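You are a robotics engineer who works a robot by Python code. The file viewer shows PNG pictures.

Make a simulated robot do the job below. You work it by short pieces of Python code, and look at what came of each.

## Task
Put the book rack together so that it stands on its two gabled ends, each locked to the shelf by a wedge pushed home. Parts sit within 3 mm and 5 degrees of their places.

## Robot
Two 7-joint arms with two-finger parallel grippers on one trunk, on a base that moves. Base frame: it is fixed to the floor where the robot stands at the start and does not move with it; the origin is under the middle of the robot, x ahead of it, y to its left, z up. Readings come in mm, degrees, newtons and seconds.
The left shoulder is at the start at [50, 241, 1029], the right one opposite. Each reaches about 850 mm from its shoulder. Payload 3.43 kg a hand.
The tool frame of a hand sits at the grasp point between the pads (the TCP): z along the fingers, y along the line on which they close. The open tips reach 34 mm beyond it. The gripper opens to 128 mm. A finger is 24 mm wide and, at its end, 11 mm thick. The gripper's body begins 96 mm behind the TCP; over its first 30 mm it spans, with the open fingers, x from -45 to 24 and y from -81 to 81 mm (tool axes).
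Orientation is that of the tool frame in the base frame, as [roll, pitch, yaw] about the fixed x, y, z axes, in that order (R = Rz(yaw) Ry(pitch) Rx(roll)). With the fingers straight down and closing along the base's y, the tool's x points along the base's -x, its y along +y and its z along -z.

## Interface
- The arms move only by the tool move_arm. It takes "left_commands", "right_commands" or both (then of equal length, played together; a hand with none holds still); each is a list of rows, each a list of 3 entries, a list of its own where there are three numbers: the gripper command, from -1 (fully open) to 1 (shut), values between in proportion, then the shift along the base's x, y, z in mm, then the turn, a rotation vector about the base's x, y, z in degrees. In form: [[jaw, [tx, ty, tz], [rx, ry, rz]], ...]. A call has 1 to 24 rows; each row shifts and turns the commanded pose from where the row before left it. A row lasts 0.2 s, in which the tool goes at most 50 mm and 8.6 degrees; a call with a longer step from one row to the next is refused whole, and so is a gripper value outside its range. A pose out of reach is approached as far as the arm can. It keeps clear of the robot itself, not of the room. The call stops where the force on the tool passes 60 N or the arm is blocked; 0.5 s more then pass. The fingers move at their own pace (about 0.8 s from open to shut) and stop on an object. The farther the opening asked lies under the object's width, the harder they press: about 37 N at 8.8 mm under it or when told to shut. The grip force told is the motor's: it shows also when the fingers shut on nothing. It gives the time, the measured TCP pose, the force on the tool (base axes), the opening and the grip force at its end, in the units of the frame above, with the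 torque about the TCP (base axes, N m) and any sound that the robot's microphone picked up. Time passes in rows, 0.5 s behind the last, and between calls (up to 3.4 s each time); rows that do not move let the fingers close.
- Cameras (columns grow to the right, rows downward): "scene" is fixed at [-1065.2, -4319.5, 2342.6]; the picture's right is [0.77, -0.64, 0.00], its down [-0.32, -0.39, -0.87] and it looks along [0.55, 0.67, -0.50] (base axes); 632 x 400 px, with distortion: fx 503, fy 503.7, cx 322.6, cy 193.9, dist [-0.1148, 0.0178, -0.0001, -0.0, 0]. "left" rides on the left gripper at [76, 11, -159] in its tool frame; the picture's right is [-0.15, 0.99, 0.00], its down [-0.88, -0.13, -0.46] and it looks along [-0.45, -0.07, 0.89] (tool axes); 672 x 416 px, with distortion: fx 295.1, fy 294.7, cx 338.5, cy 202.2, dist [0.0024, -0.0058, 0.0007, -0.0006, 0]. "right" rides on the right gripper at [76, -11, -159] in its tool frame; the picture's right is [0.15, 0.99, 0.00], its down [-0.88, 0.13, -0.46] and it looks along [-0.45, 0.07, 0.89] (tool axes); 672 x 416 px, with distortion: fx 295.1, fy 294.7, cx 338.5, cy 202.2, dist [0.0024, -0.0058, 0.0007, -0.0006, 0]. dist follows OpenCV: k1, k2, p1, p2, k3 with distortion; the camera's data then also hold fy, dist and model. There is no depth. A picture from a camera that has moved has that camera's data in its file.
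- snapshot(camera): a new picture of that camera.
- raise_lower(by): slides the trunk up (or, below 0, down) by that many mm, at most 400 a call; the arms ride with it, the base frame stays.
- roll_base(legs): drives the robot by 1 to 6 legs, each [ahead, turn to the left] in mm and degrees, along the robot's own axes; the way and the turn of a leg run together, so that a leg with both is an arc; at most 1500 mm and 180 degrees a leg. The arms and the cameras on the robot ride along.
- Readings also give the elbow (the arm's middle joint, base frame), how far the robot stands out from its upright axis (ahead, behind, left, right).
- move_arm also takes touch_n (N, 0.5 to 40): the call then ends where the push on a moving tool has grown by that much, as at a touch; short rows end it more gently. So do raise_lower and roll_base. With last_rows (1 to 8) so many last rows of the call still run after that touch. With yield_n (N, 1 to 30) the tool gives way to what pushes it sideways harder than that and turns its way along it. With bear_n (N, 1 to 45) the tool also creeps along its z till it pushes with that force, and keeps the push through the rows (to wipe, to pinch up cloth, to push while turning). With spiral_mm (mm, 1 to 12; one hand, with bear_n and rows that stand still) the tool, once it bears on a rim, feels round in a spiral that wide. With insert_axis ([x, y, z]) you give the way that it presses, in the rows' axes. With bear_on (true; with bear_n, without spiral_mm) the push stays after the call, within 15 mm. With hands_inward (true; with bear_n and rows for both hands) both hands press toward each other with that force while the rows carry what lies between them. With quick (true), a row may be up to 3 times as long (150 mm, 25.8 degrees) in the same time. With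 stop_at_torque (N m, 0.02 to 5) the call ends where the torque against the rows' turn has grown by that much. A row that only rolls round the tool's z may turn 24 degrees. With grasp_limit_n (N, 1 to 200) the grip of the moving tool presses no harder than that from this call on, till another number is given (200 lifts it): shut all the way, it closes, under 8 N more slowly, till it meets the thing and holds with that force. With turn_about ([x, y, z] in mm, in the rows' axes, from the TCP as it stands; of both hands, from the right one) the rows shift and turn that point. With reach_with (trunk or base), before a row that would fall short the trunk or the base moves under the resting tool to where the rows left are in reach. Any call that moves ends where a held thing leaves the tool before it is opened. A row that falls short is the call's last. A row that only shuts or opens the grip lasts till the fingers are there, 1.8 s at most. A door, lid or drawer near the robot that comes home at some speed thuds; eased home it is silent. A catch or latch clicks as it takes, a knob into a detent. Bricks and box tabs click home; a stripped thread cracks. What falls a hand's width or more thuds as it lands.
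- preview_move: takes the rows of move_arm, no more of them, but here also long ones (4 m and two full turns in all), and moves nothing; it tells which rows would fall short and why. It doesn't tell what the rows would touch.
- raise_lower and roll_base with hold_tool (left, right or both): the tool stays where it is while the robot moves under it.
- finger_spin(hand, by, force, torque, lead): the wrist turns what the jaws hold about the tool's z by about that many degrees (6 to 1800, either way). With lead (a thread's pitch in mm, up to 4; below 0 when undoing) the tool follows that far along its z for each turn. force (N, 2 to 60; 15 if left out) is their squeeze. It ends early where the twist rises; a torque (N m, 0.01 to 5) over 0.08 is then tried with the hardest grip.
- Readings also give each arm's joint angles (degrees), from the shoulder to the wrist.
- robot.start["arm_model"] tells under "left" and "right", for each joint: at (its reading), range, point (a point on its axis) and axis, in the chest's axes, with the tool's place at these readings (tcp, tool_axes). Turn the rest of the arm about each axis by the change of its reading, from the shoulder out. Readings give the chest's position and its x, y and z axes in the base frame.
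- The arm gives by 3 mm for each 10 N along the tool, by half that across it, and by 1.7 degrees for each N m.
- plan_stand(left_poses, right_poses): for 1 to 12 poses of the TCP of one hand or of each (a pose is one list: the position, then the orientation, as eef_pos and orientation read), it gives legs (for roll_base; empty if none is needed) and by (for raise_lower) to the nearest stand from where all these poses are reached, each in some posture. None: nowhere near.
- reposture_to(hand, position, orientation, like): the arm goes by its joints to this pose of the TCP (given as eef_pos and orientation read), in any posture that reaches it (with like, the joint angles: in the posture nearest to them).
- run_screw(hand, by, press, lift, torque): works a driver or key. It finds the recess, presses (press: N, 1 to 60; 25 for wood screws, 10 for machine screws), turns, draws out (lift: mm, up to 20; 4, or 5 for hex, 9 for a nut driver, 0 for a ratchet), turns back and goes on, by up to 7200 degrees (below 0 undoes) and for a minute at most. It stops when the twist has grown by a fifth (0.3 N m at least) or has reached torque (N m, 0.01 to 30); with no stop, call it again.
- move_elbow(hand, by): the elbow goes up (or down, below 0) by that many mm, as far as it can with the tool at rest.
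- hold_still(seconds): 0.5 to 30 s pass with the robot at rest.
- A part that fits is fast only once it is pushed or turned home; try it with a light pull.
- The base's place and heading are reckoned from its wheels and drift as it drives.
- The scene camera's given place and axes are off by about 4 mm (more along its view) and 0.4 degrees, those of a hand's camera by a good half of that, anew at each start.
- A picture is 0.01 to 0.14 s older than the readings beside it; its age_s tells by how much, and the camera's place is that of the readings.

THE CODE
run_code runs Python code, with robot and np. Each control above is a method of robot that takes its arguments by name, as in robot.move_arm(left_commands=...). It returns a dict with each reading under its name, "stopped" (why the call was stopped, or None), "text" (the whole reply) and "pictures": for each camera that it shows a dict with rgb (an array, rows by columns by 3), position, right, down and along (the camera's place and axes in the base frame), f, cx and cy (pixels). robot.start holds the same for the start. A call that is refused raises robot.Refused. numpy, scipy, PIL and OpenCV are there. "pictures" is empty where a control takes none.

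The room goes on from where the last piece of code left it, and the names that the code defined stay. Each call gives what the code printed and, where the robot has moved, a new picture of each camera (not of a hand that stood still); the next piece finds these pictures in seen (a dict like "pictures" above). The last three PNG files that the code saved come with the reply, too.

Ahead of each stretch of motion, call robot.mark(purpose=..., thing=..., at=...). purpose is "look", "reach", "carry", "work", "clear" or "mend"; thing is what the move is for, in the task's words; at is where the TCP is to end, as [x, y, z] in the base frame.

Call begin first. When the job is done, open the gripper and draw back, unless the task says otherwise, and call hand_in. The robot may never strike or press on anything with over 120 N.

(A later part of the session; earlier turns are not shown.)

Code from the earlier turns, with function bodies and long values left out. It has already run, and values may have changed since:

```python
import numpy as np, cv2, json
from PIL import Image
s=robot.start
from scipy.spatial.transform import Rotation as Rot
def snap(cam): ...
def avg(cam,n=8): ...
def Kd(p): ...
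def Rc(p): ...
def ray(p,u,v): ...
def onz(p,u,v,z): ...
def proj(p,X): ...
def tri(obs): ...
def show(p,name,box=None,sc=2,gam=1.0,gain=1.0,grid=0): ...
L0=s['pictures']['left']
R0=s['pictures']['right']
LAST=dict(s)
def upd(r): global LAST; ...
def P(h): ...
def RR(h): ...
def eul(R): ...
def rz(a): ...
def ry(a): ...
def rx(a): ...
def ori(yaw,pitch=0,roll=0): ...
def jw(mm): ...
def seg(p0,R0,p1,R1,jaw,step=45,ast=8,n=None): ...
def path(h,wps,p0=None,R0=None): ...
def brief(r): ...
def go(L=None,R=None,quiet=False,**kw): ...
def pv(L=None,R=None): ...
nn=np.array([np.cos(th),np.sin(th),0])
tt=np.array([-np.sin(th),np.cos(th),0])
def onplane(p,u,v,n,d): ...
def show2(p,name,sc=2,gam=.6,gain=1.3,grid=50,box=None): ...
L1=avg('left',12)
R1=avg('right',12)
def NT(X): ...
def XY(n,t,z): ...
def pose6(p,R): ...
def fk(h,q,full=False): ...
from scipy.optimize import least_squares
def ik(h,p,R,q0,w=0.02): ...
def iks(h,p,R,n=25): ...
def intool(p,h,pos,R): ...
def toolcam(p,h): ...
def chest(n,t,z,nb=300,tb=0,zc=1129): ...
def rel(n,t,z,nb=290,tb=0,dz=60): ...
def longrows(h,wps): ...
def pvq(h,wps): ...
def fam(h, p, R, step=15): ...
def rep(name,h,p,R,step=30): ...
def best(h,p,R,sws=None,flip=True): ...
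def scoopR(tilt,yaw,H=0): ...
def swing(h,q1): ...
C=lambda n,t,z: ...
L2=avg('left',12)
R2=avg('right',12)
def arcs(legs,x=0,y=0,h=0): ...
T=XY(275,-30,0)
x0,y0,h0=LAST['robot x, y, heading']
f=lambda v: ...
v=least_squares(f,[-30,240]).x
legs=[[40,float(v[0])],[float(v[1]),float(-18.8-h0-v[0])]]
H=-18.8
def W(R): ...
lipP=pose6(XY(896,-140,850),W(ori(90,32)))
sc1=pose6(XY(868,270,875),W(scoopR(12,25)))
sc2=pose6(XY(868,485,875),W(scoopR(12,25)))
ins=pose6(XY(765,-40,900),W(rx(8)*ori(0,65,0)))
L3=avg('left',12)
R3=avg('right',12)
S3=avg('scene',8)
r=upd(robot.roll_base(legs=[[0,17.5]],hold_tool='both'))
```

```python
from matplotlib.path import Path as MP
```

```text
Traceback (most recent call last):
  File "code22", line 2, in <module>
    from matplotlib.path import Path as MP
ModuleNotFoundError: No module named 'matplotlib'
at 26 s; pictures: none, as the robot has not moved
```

```python
from scipy.ndimage import map_coordinates, gaussian_filter
def inpoly(poly,Q):
    x,y=Q[...,0],Q[...,1];ins=np.zeros(x.shape,bool);n=len(poly)
    for i in range(n):
        x1,y1=poly[i];x2,y2=poly[(i+1)%n]
        if y1==y2: continue
        ins^=((y1>y)!=(y2>y))&(x<(x2-x1)*(y-y1)/(y2-y1)+x1)
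    return ins
def rect(x0,x1,y0,y1): return [(x0,y0),(x1,y0),(x1,y1),(x0,y1)]
SH=dict(L=150,W=65,T=18,tw=25,tl=60,h0=16,h1=34,hw=6,lt=12,lh=22)
def shelf(g):
    L,Wd,tw,tl=g['L'],g['W'],g['tw'],g['tl']
    o=[(-Wd,-L),(-tw,-L),(-tw,-L-tl),(tw,-L-tl),(tw,-L),(Wd,-L),(Wd,L),(tw,L),(tw,L+tl),(-tw,L+tl),(-tw,L),(-Wd,L)]
    hs=[rect(-g['hw'],g['hw'],L+g['h0'],L+g['h1']),rect(-g['hw'],g['hw'],-L-g['h1'],-L-g['h0'])]
    return [(o,hs,-g['T'],0),(rect(Wd-g['lt'],Wd,-L,L),[],0,g['lh'])]
GB=dict(W=75,T=18,f=50,sh=83,pk=123,pw=16,fw=42,nw=27,nh=19,mw=25,mh=9.3)
def gable(g):
    Wd,f=g['W'],g['f']
    o=[(-Wd,f),(-Wd,-g['sh']),(-g['pw'],-g['pk']),(g['pw'],-g['pk']),(Wd,-g['sh']),(Wd,f),(g['fw'],f),(g['nw'],f-g['nh']),(-g['nw'],f-g['nh']),(-g['fw'],f)]
    return [(o,[rect(-g['mw'],g['mw'],-g['mh'],g['mh'])],-g['T'],0)]
def edges(pr):
    E=[]
    for o,hs,z0,z1 in pr:
        for pl in [o]+hs:
            for i in range(len(pl)):
                a,b=pl[i],pl[(i+1)%len(pl)]
                E+=[[(*a,z1),(*b,z1)],[(*a,z0),(*b,z0)],[(*a,z0),(*a,z1)]]
    return np.array(E,float)
def solid(pr,Q):
    m=np.zeros(Q.shape[:-1],bool)
    for o,hs,z0,z1 in pr:
        k=(Q[...,2]>z0)&(Q[...,2]<z1)
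        if not k.any(): continue
        q=Q[k];kk=inpoly(o,q)
        for h_ in hs: kk&=~inpoly(h_,q)
        m[k]|=kk
    return m
BT=np.array([nn,tt,[0,0,1.]]).T   # table axes in base
def T6(v):  # pose in table coordinates: n,t,z, rx,ry,rz (deg)
    return BT@Rot.from_euler('xyz',v[3:6],degrees=True).as_matrix(),BT@np.array(v[:3],float)
def inv6(R,p): return np.r_[BT.T@p,Rot.from_matrix(BT.T@R).as_euler('xyz',degrees=True)]
def pj(p,X):
    Y=(X-p['position'])@Rc(p).T;x=Y[:,0]/Y[:,2];y=Y[:,1]/Y[:,2];k1,k2,p1,p2,k3=p['dist'];r2=x*x+y*y;c=1+k1*r2+k2*r2*r2
    return np.c_[p['f']*(x*c+2*p1*x*y+p2*(r2+2*x*x))+p['cx'],p['fy']*(y*c+p1*(r2+2*y*y)+2*p2*x*y)+p['cy']],Y[:,2]
def gmask(p,h):
    im=gaussian_filter(p['rgb'].astype(float),(1,1,0));m=((im[...,2]>im[...,1]*1.08+1)&(im[...,2]>im[...,0]*.92)).astype(np.uint8)
    pl=np.array([(0,415),(25,400),(66,350),(108,290),(590,236),(616,258),(620,305),(671,340),(671,415)]) if h=='left' else np.array([(0,350),(36,312),(32,285),(90,235),(580,290),(628,352),(665,400),(671,415),(0,415)])
    cv2.fillPoly(m,[pl.astype(np.int32)],1);return cv2.dilate(m,np.ones((7,7),np.uint8))>0
def cap(h,n=12):
    p=avg(h,n);p['h']=h;p['mask']=gmask(p,h);p['tp']=P(h);p['tR']=RR(h);p['q']=LAST[h+'_joint angles'];return p
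def samples(p,pr,R,t,others=(),ds=2.5,margin=2.0):
    E=edges(pr);I=[];S=[]
    Ew=E@R.T+t
    for i,(a,b) in enumerate(Ew):
        uv,z=pj(p,np.array([a,b]))
        if z.min()<20: continue
        l=min(np.linalg.norm(uv[1]-uv[0]),900)
        if l<2*margin+1: continue
        n=max(1,int((l-2*margin)/ds));S+=list((margin+(np.arange(n)+.5)*(l-2*margin)/n)/l);I+=[i]*n
    I=np.array(I,int);S=np.array(S)
    X=Ew[I,0]+(Ew[I,1]-Ew[I,0])*S[:,None];uv,z=pj(p,X)
    ok=(uv[:,0]>5)&(uv[:,0]<666)&(uv[:,1]>5)&(uv[:,1]<410)&(np.linalg.norm((X-p['position']),axis=1)<z*1.75)
    I,S,X,uv=I[ok],S[ok],X[ok],uv[ok]
    if 'mask' in p:
        ok=~p['mask'][uv[:,1].round().astype(int),uv[:,0].round().astype(int)];I,S,X=I[ok],S[ok],X[ok]
    d=p['position']-X;d/=np.linalg.norm(d,axis=1)[:,None]
    Q=X[:,None]+d[:,None]*np.r_[.3,1,np.arange(2,170,2.)][None,:,None]
    hid=solid(pr,(Q-t)@R).any(1)
    for pr2,R2,t2 in others: hid|=solid(pr2,(Q-t2)@R2).any(1)
    return I[~hid],S[~hid]
def pts(pr,R,t,I,S):
    E=edges(pr);return (E[I,0]+(E[I,1]-E[I,0])*S[:,None])@R.T+t
def measure(p,pr,R,t,rng,others=(),skip=None,thr=0.025):
    I,S=samples(p,pr,R,t,others)
    if skip is not None and len(I):
        k=~skip(pts(pr,np.eye(3),np.zeros(3),I,S));I,S=I[k],S[k]
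    if len(I)==0: return I,S,np.zeros((0,2)),np.zeros((0,2)),np.zeros(0)
    uv=pj(p,pts(pr,R,t,I,S))[0];tg=pj(p,pts(pr,R,t,I,S+1e-3))[0]-uv;tg/=np.linalg.norm(tg,axis=1)[:,None];nr=np.c_[-tg[:,1],tg[:,0]]
    if 'g' not in p: p['g']=gaussian_filter(p['rgb'].astype(float),(.5,.5,0))
    o=np.arange(-rng-1,rng+1.01,.25);prof=0
    for w in(-1,0,1):
        Q=uv[:,None]+nr[:,None]*o[None,:,None]+tg[:,None]*w
        prof=prof+np.stack([map_coordinates(p['g'][...,c],[Q[...,1],Q[...,0]],order=1,mode='nearest') for c in range(3)],-1)/3
    G=np.linalg.norm(prof[:,4:]-prof[:,:-4],axis=-1);oc=o[2:-2]
    G=gaussian_filter(G,(0,1));lev=np.linalg.norm(prof,axis=-1).mean(1)+10
    pk=np.zeros(G.shape,bool);pk[:,1:-1]=(G[:,1:-1]>=G[:,2:])&(G[:,1:-1]>G[:,:-2])
    sc=np.where(pk,G*np.exp(-.5*(oc/(rng*.7))**2),0);j=np.clip(sc.argmax(1),1,len(oc)-2);ar=np.arange(len(j))
    g0,g1,g2=G[ar,j-1],G[ar,j],G[ar,j+1];off=oc[j]+.25*np.clip(.5*(g0-g2)/(g0-2*g1+g2-1e-9),-1,1)
    ok=(sc.max(1)>0)&(g1/lev>thr);w=np.clip(g1/lev/.12,.25,1)
    return I[ok],S[ok],(uv+nr*off[:,None])[ok],nr[ok],w[ok]
def fit(build,x0,sig,rngs=(5,3,2,1.5),verbose=True):
    # build(x) -> list of (picture, prisms, R, t[, others[, skip]])
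    x=np.array(x0,float);x0=x.copy();sig=np.array(sig,float)
    for rng in rngs:
        M=[measure(b[0],b[1],b[2],b[3],rng,*b[4:]) for b in build(x)]
        def f(x):
            r=[((pj(b[0],pts(b[1],b[2],b[3],m[0],m[1]))[0]-m[2])*m[3]).sum(1)*m[4] for b,m in zip(build(x),M) if len(m[0])]
            r=np.concatenate(r);c=max(.35,rng/4)
            return np.r_[np.sign(r)*c*np.sqrt(np.log1p((r/c)**2)),.5*(x-x0)/sig]
        res=least_squares(f,x,x_scale=np.minimum(sig,3),max_nfev=25);x=res.x
    sd=.5*np.sqrt(np.diag(np.linalg.inv(res.jac.T@res.jac)))
    if verbose: print('n',[len(m[0]) for m in M],'rms',np.sqrt(np.mean(res.fun[:-len(x)]**2)).round(2))
    return x,sd
def over(p,items,name,box=None,sc=4,gam=.65,gain=2.4,grid=20):
    c=show(p,name,box,sc,gam,gain,grid);x0,y0=(box[:2] if box else (0,0))
    for k,(pr,R,t) in enumerate(items):
        I,S=samples(p,pr,R,t,[it for j,it in enumerate(items) if j!=k],ds=2,margin=.3)
        if len(I)==0: continue
        for u,v in pj(p,pts(pr,R,t,I,S))[0]: cv2.circle(c,(int((u-x0+.5)*sc),int((v-y0+.5)*sc)),1,[(0,255,0),(255,0,0),(0,80,255),(255,255,0)][k%4],-1)
    Image.fromarray(c).save(name)
for p,h in[(L1,'left'),(R1,'right'),(L2,'left'),(R2,'right'),(L3,'left'),(R3,'right')]: p['mask']=gmask(p,h)
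L4=cap('left');R4=cap('right')
xs=[836,-195,814,0,0,-.6];xg1=[947,312,838,0,0,-2.5];xg2=[933,536,838,0,0,-4]
over(R4,[(shelf(SH),*T6(xs))],'a.png',(200,0,440,200),5)
over(L4,[(gable(GB),*T6(xg1)),(gable(GB),*T6(xg2))],'b.png',(220,0,400,230),5)
over(L2,[(gable(GB),*T6(xg1)),(gable(GB),*T6(xg2))],'c.png',(225,110,430,195),7)
```

```text
at 26 s; pictures: a.png, b.png, c.png
```

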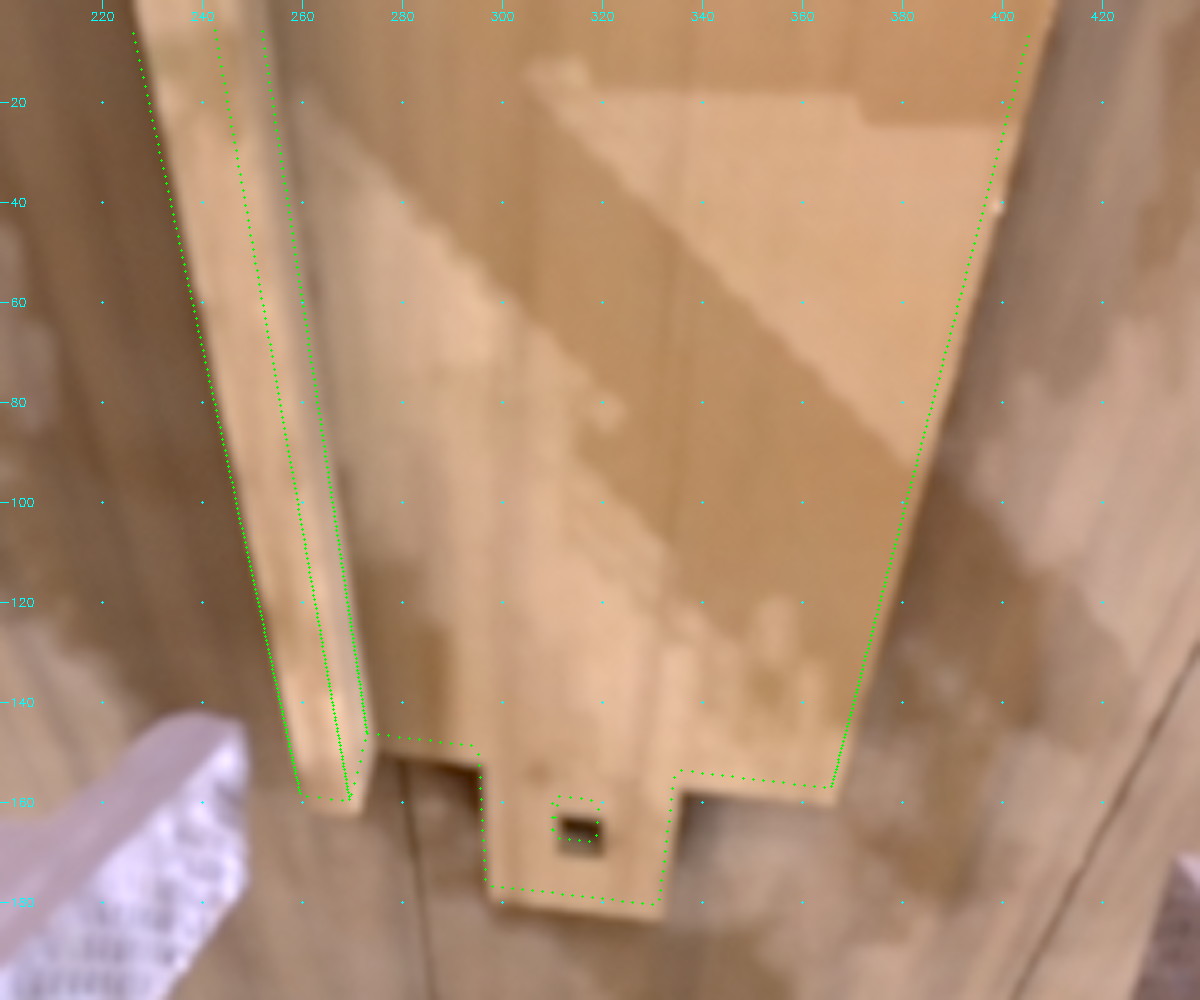

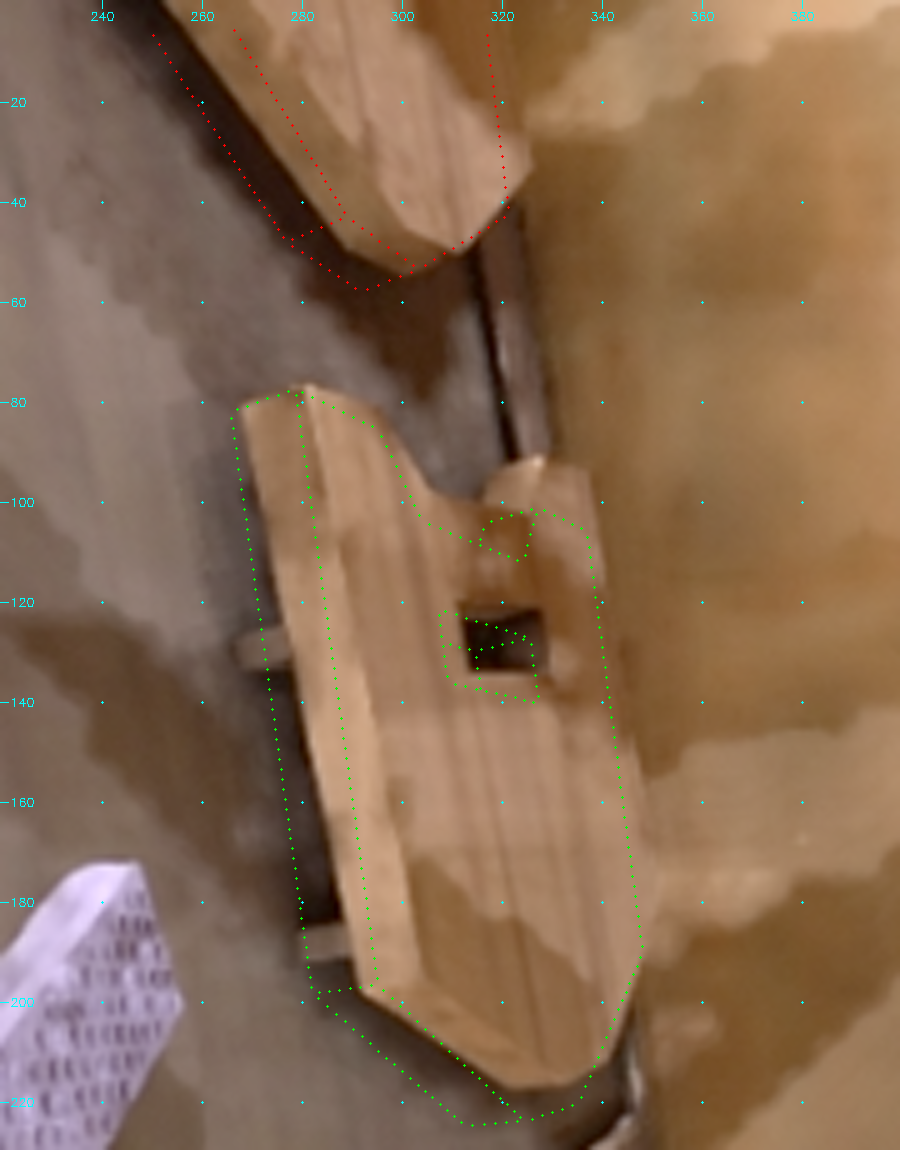

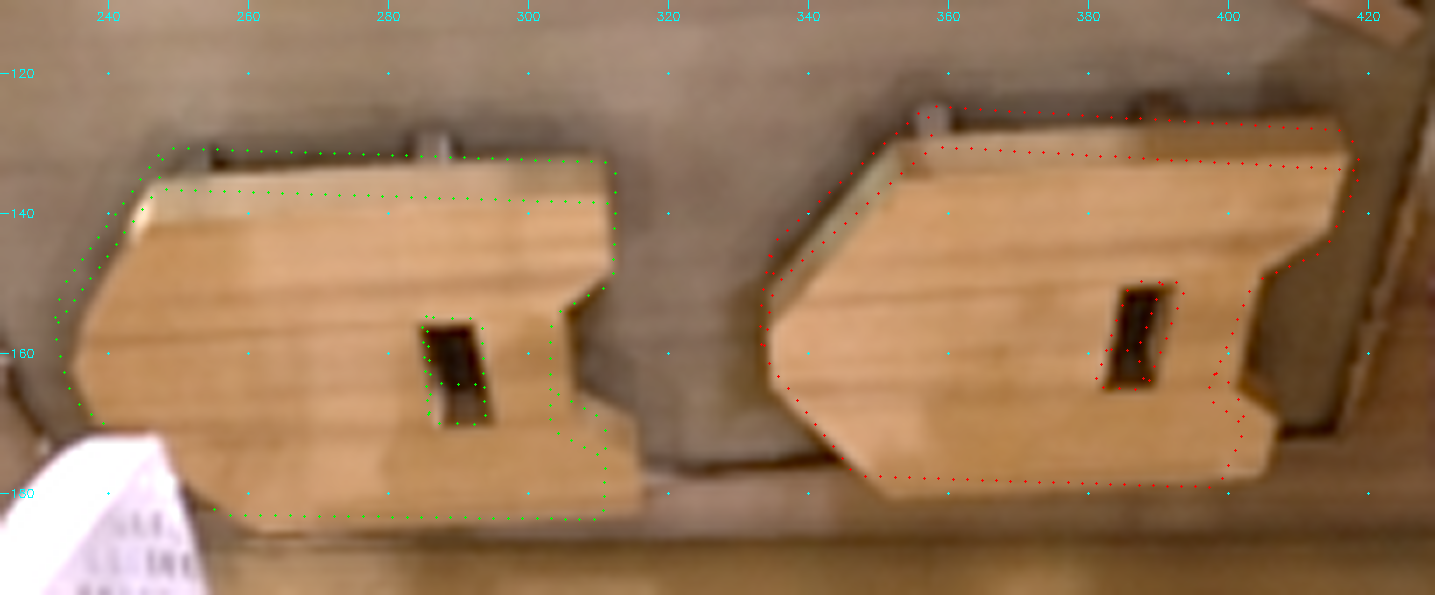

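```python
def camcorr(p,he,pe=np.zeros(6),dr=None):
    # he: mounting error in camera axes (mm, deg); pe: reading noise; dr: planar drift
    if 'g' not in p: p['g']=gaussian_filter(p['rgb'].astype(float),(.5,.5,0))
    q=dict(p);M=Rc(p).T;u,_,vt=np.linalg.svd(M);M=u@vt;e=np.array(he)+pe
    pos=p['position']+M@e[:3];M=M@Rot.from_rotvec(e[3:],degrees=True).as_matrix()
    if dr is not None:
        Z=rz(dr[2]).as_matrix();c=np.array([205,-93,0.]);pos=Z@(pos-c)+c+[dr[0],dr[1],0];M=Z@M
    q['position']=pos;q['right'],q['down'],q['along']=M.T;return q
class PS:
    def __init__(s): s.x=[];s.sig=[];s.ix={}
    def add(s,n,v,sg):
        v=np.atleast_1d(v).astype(float);s.ix[n]=slice(len(s.x),len(s.x)+len(v));s.x+=list(v);s.sig+=list(np.broadcast_to(sg,v.shape))
    def get(s,x): return {k:x[i] for k,i in s.ix.items()}
flat=lambda v:T6([v[0],v[1],v[2],0,0,v[3]])
ps=PS();ps.add('SH',list(SH.values()),2);GB.update(pk=120,sh=81);ps.add('GB',list(GB.values()),3)
ps.add('s',[836,-193,814,-.6],10);ps.add('g1',[947,312,838,3.7],10);ps.add('g2',[933,536,838,3.9],10)
HS=[2,2,2,.23,.23,.23];NS=[.8,.8,.8,.08,.08,.08]
ps.add('left',np.zeros(6),HS);ps.add('right',np.zeros(6),HS);ps.add('d0',np.zeros(3),[5,5,.5]);ps.add('d1',np.zeros(3),[2,2,.3])
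views=[('L1',L1,'left','d0',['s','g1','g2']),('R1',R1,'right','d0',['s','g1','g2']),('L2',L2,'left','d0',['g1','g2']),('L3',L3,'left','d1',['g1','g2']),('R3',R3,'right','d1',['s']),('L4',L4,'left',None,['g1','g2']),('R4',R4,'right',None,['s'])]
for v in views: ps.add(v[0],np.zeros(6),NS)
def build(x):
    d=ps.get(x);sp=shelf(dict(zip(SH,d['SH'])));gp=gable(dict(zip(GB,d['GB'])));o=[]
    for n,p,h,dr,parts in views:
        q=camcorr(p,d[h],d[n],d[dr] if dr else None)
        for k in parts: o.append((q,sp if k=='s' else gp,*flat(d[k])))
    return o
import time;t0=time.time()
x,sd=fit(build,ps.x,ps.sig,(5,3,2,1.5));D=ps.get(x);E=ps.get(sd);print(time.time()-t0)
print({k:(round(a,1),round(b,2)) for k,a,b in zip(SH,D['SH'].tolist(),E['SH'].tolist())});print({k:(round(a,1),round(b,2)) for k,a,b in zip(GB,D['GB'].tolist(),E['GB'].tolist())})
for k in list(D)[2:]: print(k,D[k].round(2),E[k].round(2))
B=build(x)
over(B[-1][0],[B[-1][1:]],'a.png',(200,0,440,200),5)
over(B[-2][0],[B[-2][1:],B[-3][1:]],'b.png',(220,0,400,230),5)
over(B[6][0],[B[6][1:],B[7][1:]],'c.png',(225,110,430,195),7)
```

```text
n [224, 106, 127, 365, 75, 148, 125, 124, 185, 67, 476, 184, 64, 450] rms 0.23
16.812870025634766
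{'L': (148.7, 0.53), 'W': (65.1, 0.24), 'T': (16.2, 0.21), 'tw': (25.2, 0.13), 'tl': (60.2, 0.29), 'h0': (16.3, 0.43), 'h1': (34.6, 0.43), 'hw': (6.3, 0.24), 'lt': (12.1, 0.11), 'lh': (21.2, 0.19)}
{'W': (74.5, 0.27), 'T': (17.4, 0.11), 'f': (54.1, 0.29), 'sh': (80.9, 0.39), 'pk': (120.2, 0.42), 'pw': (14.2, 0.44), 'fw': (43.7, 0.88), 'nw': (27.5, 0.89), 'nh': (17.8, 0.25), 'mw': (25.1, 0.39), 'mh': (8.8, 0.17)}
s [ 8.3374e+02 -1.8867e+02  8.1915e+02 -6.4000e-01] [1.3  1.22 1.4  0.13]
g1 [942.74 315.37 841.04   4.28] [1.75 1.23 1.38 0.17]
g2 [925.84 537.4  840.9    4.39] [1.95 1.55 1.38 0.19]
left [-5.04 -0.45 -1.7   0.03  0.21 -0.08] [1.11 1.14 1.32 0.1  0.1  0.09]
right [ 0.56  2.71  0.19  0.08 -0.01 -0.11] [1.24 1.11 1.42 0.08 0.11 0.1 ]
d0 [0.98 1.34 0.3 ] [1.32 1.88 0.1 ]
d1 [ 0.54 -0.03 -0.23] [0.89 1.09 0.08]
L1 [-0.25  0.19 -0.26 -0.01  0.   -0.04] [0.69 0.68 0.68 0.06 0.07 0.06]
R1 [ 0.24 -0.25  0.78  0.13 -0.01  0.02] [0.77 0.7  0.73 0.07 0.07 0.07]
L2 [ 0.09 -0.15 -0.27  0.05 -0.02  0.02] [0.7  0.7  0.69 0.07 0.07 0.06]
L3 [ 0.21 -0.21  0.08  0.01  0.05  0.01] [0.66 0.71 0.72 0.07 0.07 0.06]
R3 [ 0.07  0.4  -0.4  -0.06 -0.01 -0.02] [0.71 0.6  0.66 0.07 0.07 0.07]
L4 [-0.85  0.1   0.18 -0.04 -0.01  0.  ] [0.66 0.71 0.73 0.07 0.07 0.06]
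R4 [-0.22  0.29 -0.35 -0.06  0.02 -0.01] [0.71 0.6  0.65 0.07 0.07 0.07]
at 26 s; pictures: a.png, b.png, c.png
```

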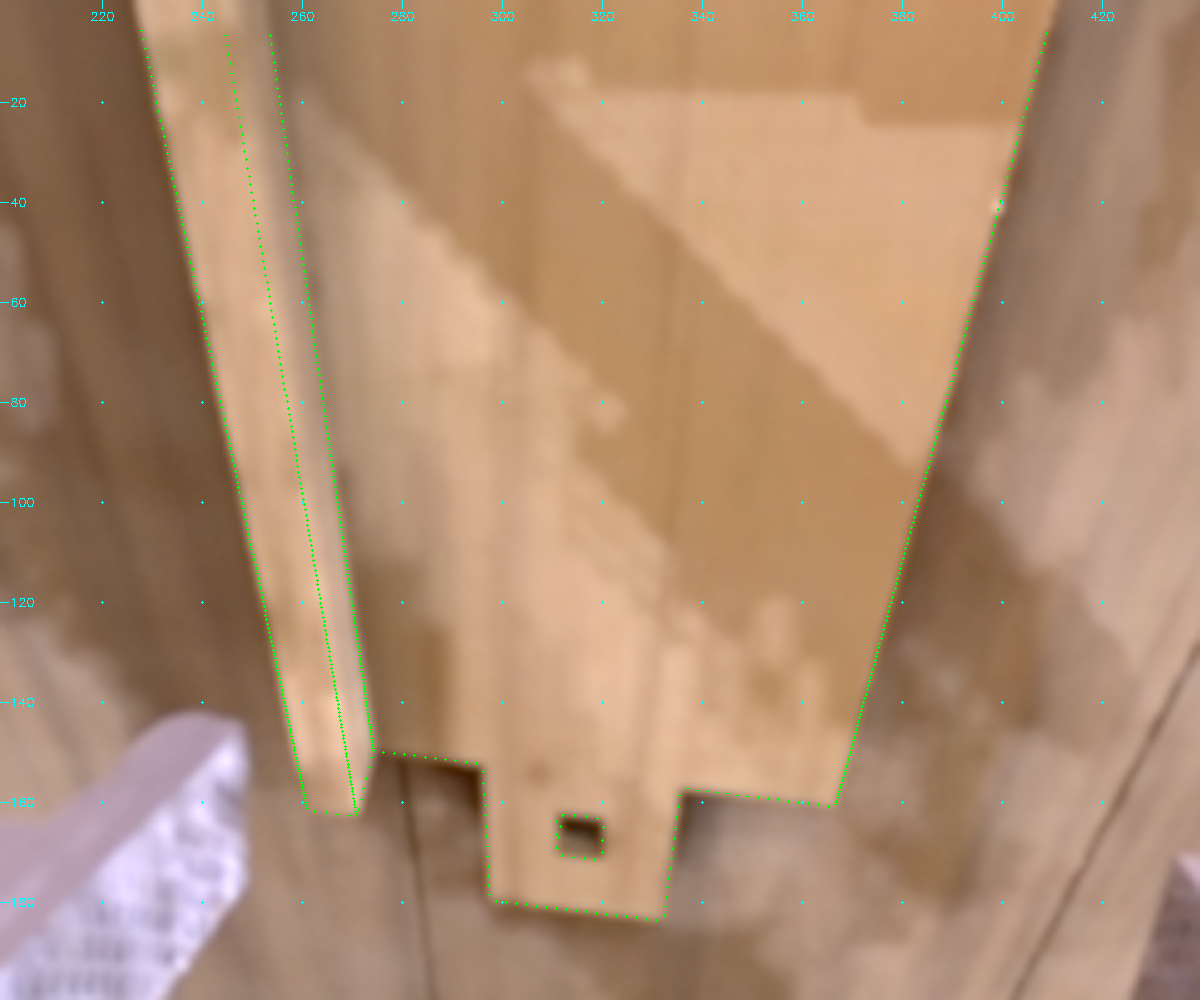

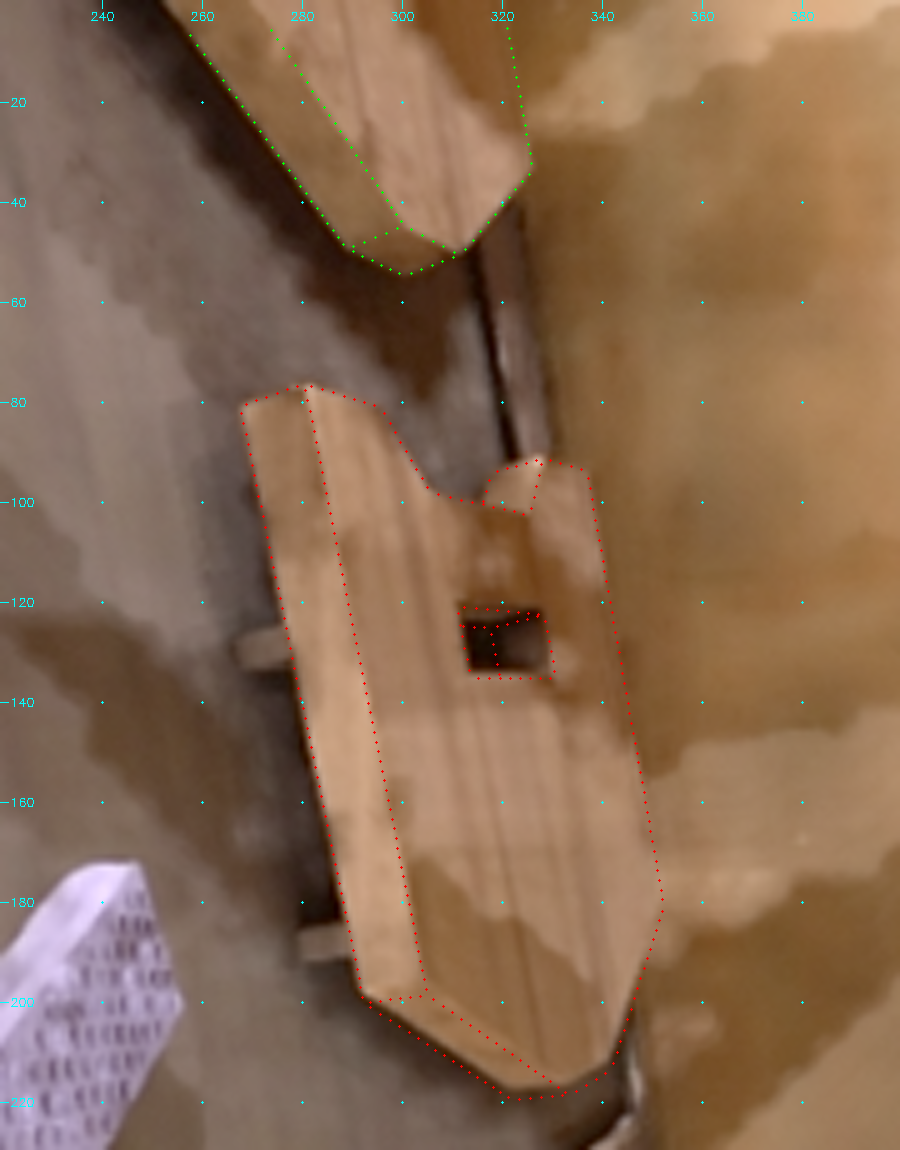

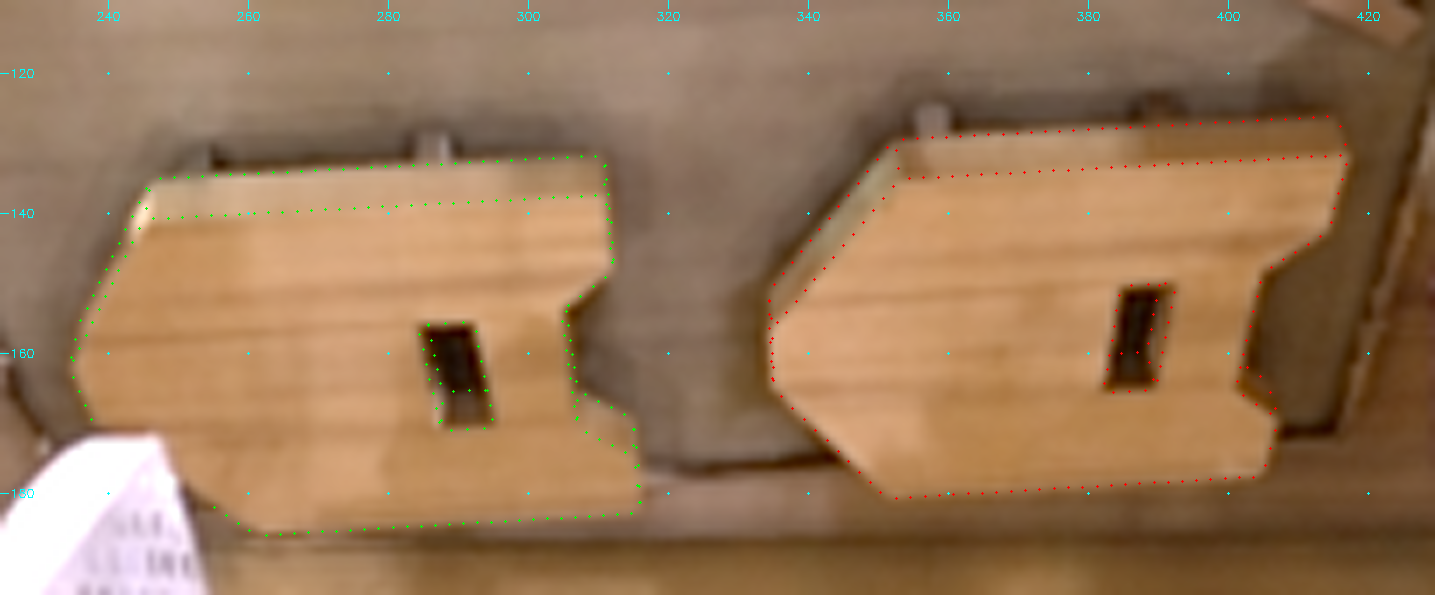

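```python
def tcam(p,h):
    q=dict(p);q.pop('mask',None);M=TC[h][1];q['position']=TC[h][0].copy();q['right'],q['down'],q['along']=M;return q
TC={}
for h,pl in[('left',[(L0,s),(L4,None)]),('right',[(R0,s),(R4,None)])]:
    Ms=[]
    for p,r_ in pl:
        tp,tR=(np.array(r_[h+'_eef_pos']),Rot.from_euler('xyz',r_[h+'_orientation'],degrees=True)) if r_ else (p['tp'],p['tR'])
        q=intool(p,h,tp,tR);print(h,q['position'].round(1),q['right'].round(4),q['along'].round(4));Ms.append(Rc(q))
    u,_,vt=np.linalg.svd(np.mean(Ms,0));TC[h]=(np.array([76,11 if h=='left' else -11,-159.]),u@vt)
def fingers(a,zt,op=127.8):
    return [(rect(-a,a,op/2,op/2+5),[],-90,zt),(rect(-a,a,-op/2-5,-op/2),[],-90,zt)]
for h,pl in[('left',[L1,L2,L4]),('right',[R1,R2,R4])]:
    qs=[]
    for p in pl:
        q=tcam(p,h);m=np.zeros((416,672),np.uint8)
        poly=np.array([(0,415),(25,400),(66,350),(108,290),(590,236),(616,258),(620,305),(671,340),(671,415)]) if h=='left' else np.array([(0,350),(36,312),(32,285),(90,235),(580,290),(628,352),(665,400),(671,415),(0,415)])
        cv2.fillPoly(m,[poly.astype(np.int32)],1);q['mask']=cv2.dilate(m,np.ones((9,9),np.uint8))>0;qs.append(q)
    bf=lambda x:[(camcorr(q,x[:6]),fingers(x[6],x[7]),np.eye(3),np.zeros(3),(),lambda X:np.abs(X[:,1])>64.2) for q in qs]
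    x_,sd_=fit(bf,[0]*6+[11.7,34],HS+[.5,.4],(3,2,1.5));print(h,x_.round(2),sd_.round(2));D['f'+h]=x_
    b=bf(x_)[0];over(b[0],[b[1:4]],'a.png' if h=='left' else 'b.png',(100,130,600,300),3,.8,1.3)
q=camcorr(L4,D['left'],D['L4']);R_,t_=flat(D['g1'])
for uv in[(277,124.5),(278.5,133),(267.5,126),(268.5,133),(288,184),(289.5,190.5),(279.5,185.5),(280.5,191)]:
    print(uv,[(R_.T@(onplane(q,*uv,R_[:,0],R_[:,0]@t_+xx)-t_)).round(1) for xx in(-74.5,-70)])
show2(L4,'c.png',14,.6,3,10,(250,110,310,210))
```

```text
left [  79.7   10.1 -160.3] [-0.1474  0.989  -0.002 ] [-0.4506 -0.0654  0.8903]
left [  76.3   11.8 -159.4] [-0.1427  0.9898 -0.0012] [-0.4497 -0.0638  0.8909]
right [  76.9   -9.6 -159.2] [ 0.1456  0.9893 -0.0022] [-0.4505  0.0683  0.8901]
right [  76.1  -11.  -159.9] [ 0.1489  0.9888 -0.0022] [-0.4499  0.0697  0.8903]
n [225, 225, 217] rms 0.17
left [-3.300e-01 -2.300e-01 -2.330e+00 -1.000e-01 -1.300e-01 -3.000e-02
  1.172e+01  3.408e+01] [0.19 0.22 0.37 0.04 0.05 0.05 0.02 0.39]
n [134, 132, 150] rms 0.19
right [-0.14 -2.09  3.51  0.26 -0.14  0.05 12.27 33.84] [0.44 0.32 0.41 0.09 0.12 0.1  0.04 0.39]
(277, 124.5) [array([-74.5,   6.3, -16.9]), array([-70. ,   7.1, -20. ])]
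(278.5, 133) [array([-74.5,  -3.1, -17.3]), array([-70. ,  -2.4, -20.3])]
(267.5, 126) [array([-74.5,   7.5, -30. ]), array([-70. ,   8.3, -33.3])]
(268.5, 133) [array([-74.5,  -0.4, -30.7]), array([-70. ,   0.3, -34. ])]
(288, 184) [array([-74.5, -61.5, -18.7]), array([-70. , -61.8, -21.8])]
(289.5, 190.5) [array([-74.5, -69.2, -18.5]), array([-70. , -69.6, -21.6])]
(279.5, 185.5) [array([-74.5, -61.7, -30.9]), array([-70. , -61.9, -34.2])]
(280.5, 191) [array([-74.5, -68.2, -31.1]), array([-70. , -68.6, -34.4])]
at 26 s; pictures: a.png, b.png, c.png
```

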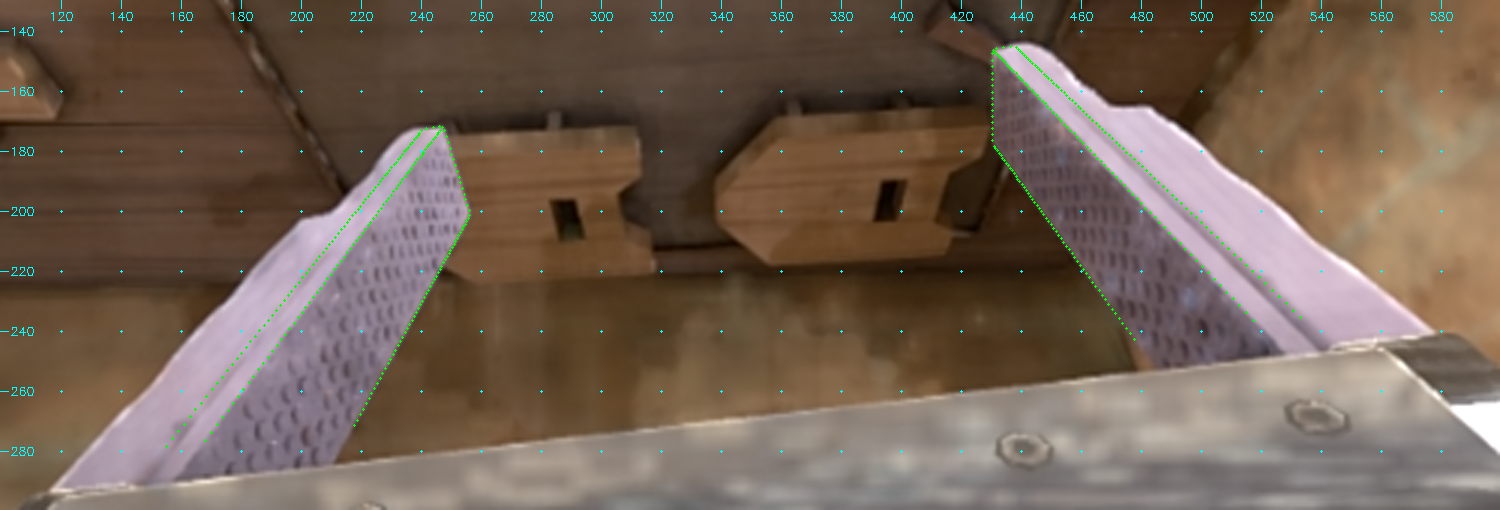

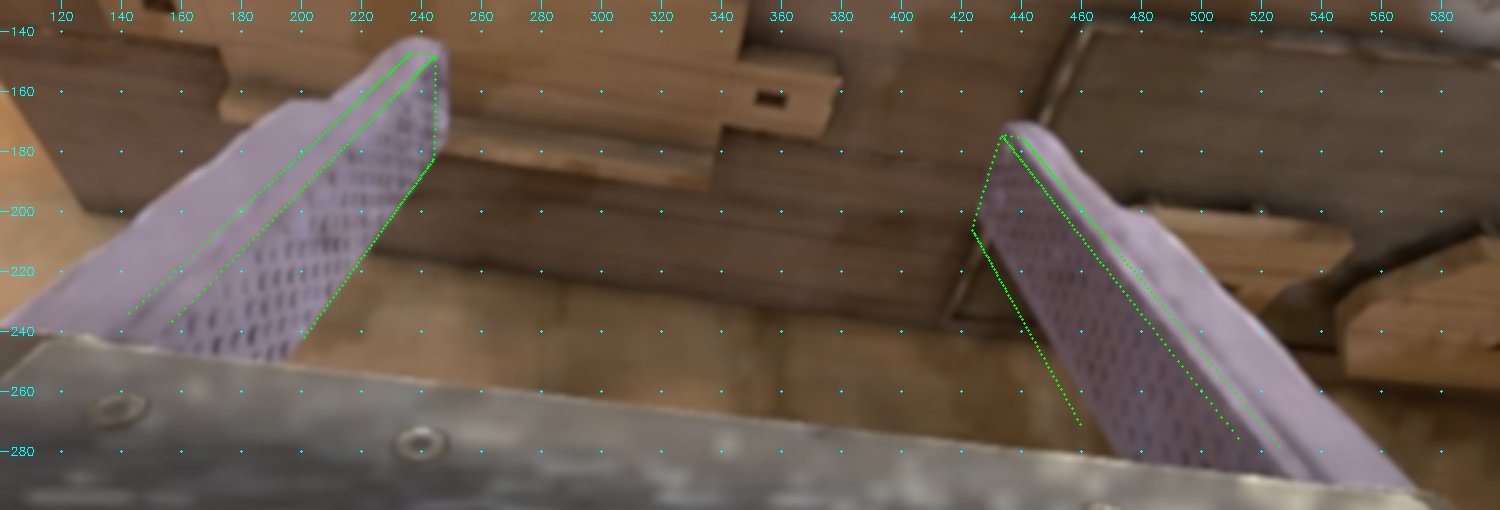

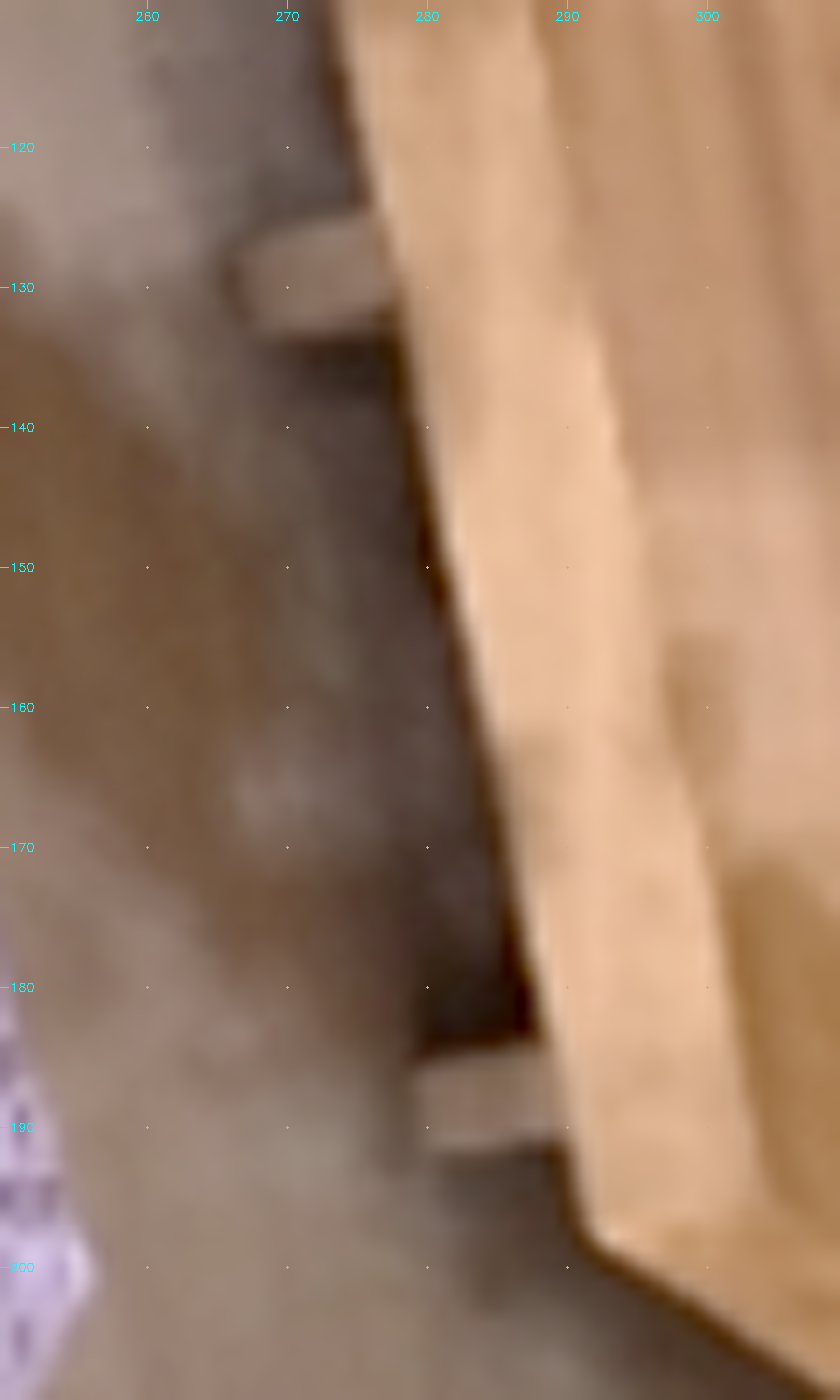

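```python
q=tcam(R1,'right')
Xc=np.array([[11.7,-63.9,34],[-11.7,-63.9,34],[11.7,63.9,34],[-11.7,63.9,34],[-11.7,-63.9,-30],[-11.7,63.9,-30]])
show2(R1,'c.png',7,.8,1.3,10,(190,130,270,260));a=np.array(Image.open('c.png'));show2(R1,'c.png',7,.8,1.3,10,(410,160,490,290));Image.fromarray(np.hstack([a,np.array(Image.open('c.png'))])).save('c.png')
U=np.array([(248,144),(249,177.5),(435,171.5),(425.5,201)])
x0=least_squares(lambda x:np.r_[(pj(camcorr(q,x),Xc[:4])[0]-U).ravel(),.5*x/HS],np.zeros(6)).x;print(x0.round(2))
x_,sd_=fit(bf,list(x0)+[11.72,34.05],[3,3,3,.4,.4,.4,.1,.2],(3,2,1.5));print(x_.round(2),sd_.round(2));D['fright']=x_
b=bf(x_)[0];over(b[0],[b[1:4]],'b.png',(100,130,600,300),3,.8,1.3)
```

```text
[-2.19 -0.02  1.47 -0.01 -0.12 -0.07]
n [215, 231, 229] rms 0.23
[-0.6   1.    0.85  0.15 -0.5   0.13 11.73 34.05] [0.2  0.16 0.23 0.04 0.05 0.06 0.03 0.2 ]
at 26 s; pictures: c.png, b.png
```

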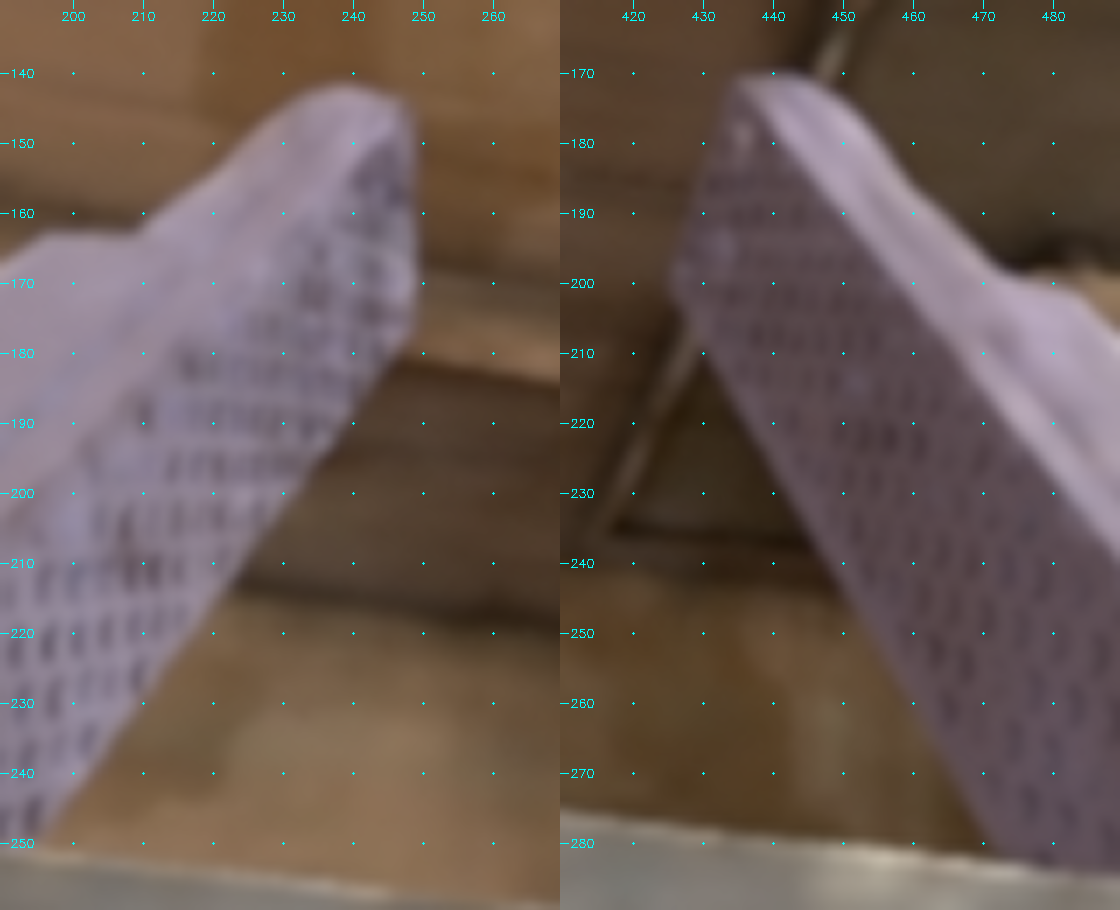

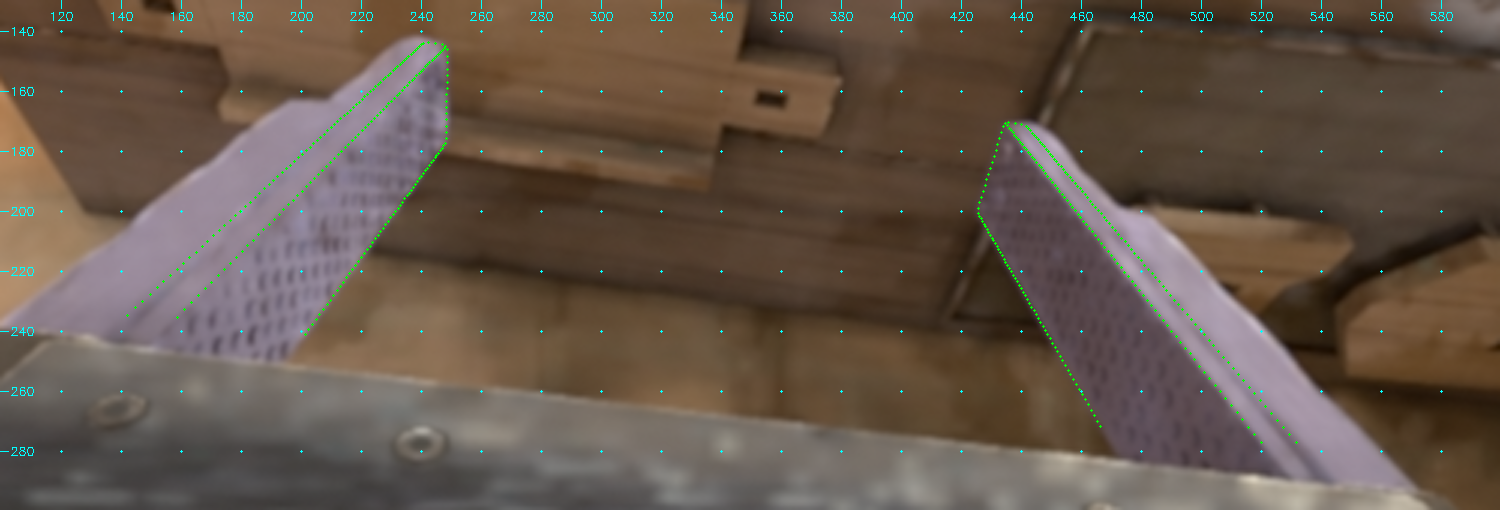

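```python
HE={'left':D['fleft'][:6].copy(),'right':D['fright'][:6].copy()}
ps.x=list(x)
def setp(n,v,sg):
    i=ps.ix[n];ps.x[i]=list(np.atleast_1d(v));ps.sig[i]=list(np.broadcast_to(sg,np.atleast_1d(v).shape))
for h in HE: setp(h,HE[h],[.5,.5,.5,.12,.12,.12])
for v in views: setp(v[0],np.zeros(6),[1.2,1.2,1.2,.15,.15,.15])
setp('d0',np.zeros(3),[5,5,.5]);setp('d1',np.zeros(3),[2,2,.3])
x,sd=fit(build,ps.x,ps.sig,(2,1.5));D.update(ps.get(x));E=ps.get(sd)
print({k:(round(a,1),round(b,2)) for k,a,b in zip(SH,D['SH'].tolist(),E['SH'].tolist())});print({k:(round(a,1),round(b,2)) for k,a,b in zip(GB,D['GB'].tolist(),E['GB'].tolist())})
for k in list(E)[2:]: print(k,D[k].round(2).tolist(),E[k].round(2).tolist())
cams={n:camcorr(p,D[h],D[n],D[dr] if dr else None) for n,p,h,dr,_ in views}
R_,t_=flat(D['g1'])
for ob in [[('L4',267.3,129.7),('L2',286.3,128.3),('L1',284.3,166.5)],[('L4',279.7,188.3),('L2',252.5,130.3)]]:
    X,e=tri([(cams[n],u,v) for n,u,v in ob]);print(NT(X),(R_.T@(X-t_)).round(1),e)
show2(L4,'a.png',3,.6,3,20,(40,0,440,300));show2(L2,'b.png',16,.7,2.6,10,(235,120,320,150))
```

```text
n [218, 102, 125, 316, 67, 93, 122, 123, 203, 65, 302, 141, 63, 326] rms 0.24
{'L': (149.2, 0.81), 'W': (65.8, 0.21), 'T': (16.2, 0.23), 'tw': (25.7, 0.17), 'tl': (59.8, 0.34), 'h0': (16.6, 0.55), 'h1': (34.3, 0.68), 'hw': (6.0, 0.57), 'lt': (10.4, 0.18), 'lh': (21.9, 0.21)}
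{'W': (74.0, 0.31), 'T': (17.4, 0.12), 'f': (52.9, 0.3), 'sh': (80.0, 0.39), 'pk': (119.5, 0.5), 'pw': (13.7, 0.44), 'fw': (43.5, 1.0), 'nw': (27.0, 1.04), 'nh': (17.6, 0.27), 'mw': (24.7, 0.42), 'mh': (8.9, 0.14)}
s [833.0, -188.26, 813.75, -1.27] [1.11, 1.38, 1.04, 0.12]
g1 [938.56, 315.43, 843.19, 3.91] [1.71, 1.31, 1.26, 0.16]
g2 [923.53, 535.47, 843.32, 3.97] [1.86, 1.74, 1.29, 0.19]
left [-0.27, -0.3, -2.37, -0.05, -0.17, -0.04] [0.46, 0.47, 0.48, 0.09, 0.08, 0.08]
right [-0.91, 1.06, 0.73, 0.3, -0.56, 0.11] [0.48, 0.47, 0.48, 0.09, 0.09, 0.09]
d0 [-0.38, 3.73, -0.01] [1.35, 2.0, 0.14]
d1 [-2.42, -0.34, -0.07] [1.13, 1.41, 0.12]
L1 [-0.01, -0.01, 0.0, 0.1, 0.02, 0.02] [1.0, 0.92, 0.86, 0.1, 0.1, 0.08]
R1 [-0.24, -0.28, -0.36, -0.04, -0.02, -0.04] [1.06, 0.98, 0.96, 0.11, 0.11, 0.1]
L2 [0.4, -0.88, 1.06, 0.16, 0.01, 0.04] [1.04, 1.02, 0.92, 0.11, 0.11, 0.09]
L3 [-0.35, 0.72, -2.46, -0.18, 0.12, 0.19] [0.85, 1.02, 0.98, 0.12, 0.1, 0.09]
R3 [-1.68, 0.16, -0.16, 0.15, -0.05, -0.02] [1.0, 0.9, 0.99, 0.12, 0.11, 0.13]
L4 [0.3, -0.25, 1.16, -0.0, -0.23, -0.26] [0.89, 1.01, 0.99, 0.12, 0.11, 0.1]
R4 [0.17, 0.5, -0.16, 0.13, -0.02, 0.03] [1.0, 0.88, 0.98, 0.12, 0.11, 0.13]
[862.  311.9 814.4] [-76.6   1.7 -28.7] [array([-1.6, -0.4]), array([-0.3,  0.1]), array([0. , 0.8])]
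[860.9 244.1 821.6] [-82.4 -65.8 -21.6] [array([0.2, 0.1]), array([ 0.1, -0.1])]
at 26 s; pictures: a.png, b.png
```

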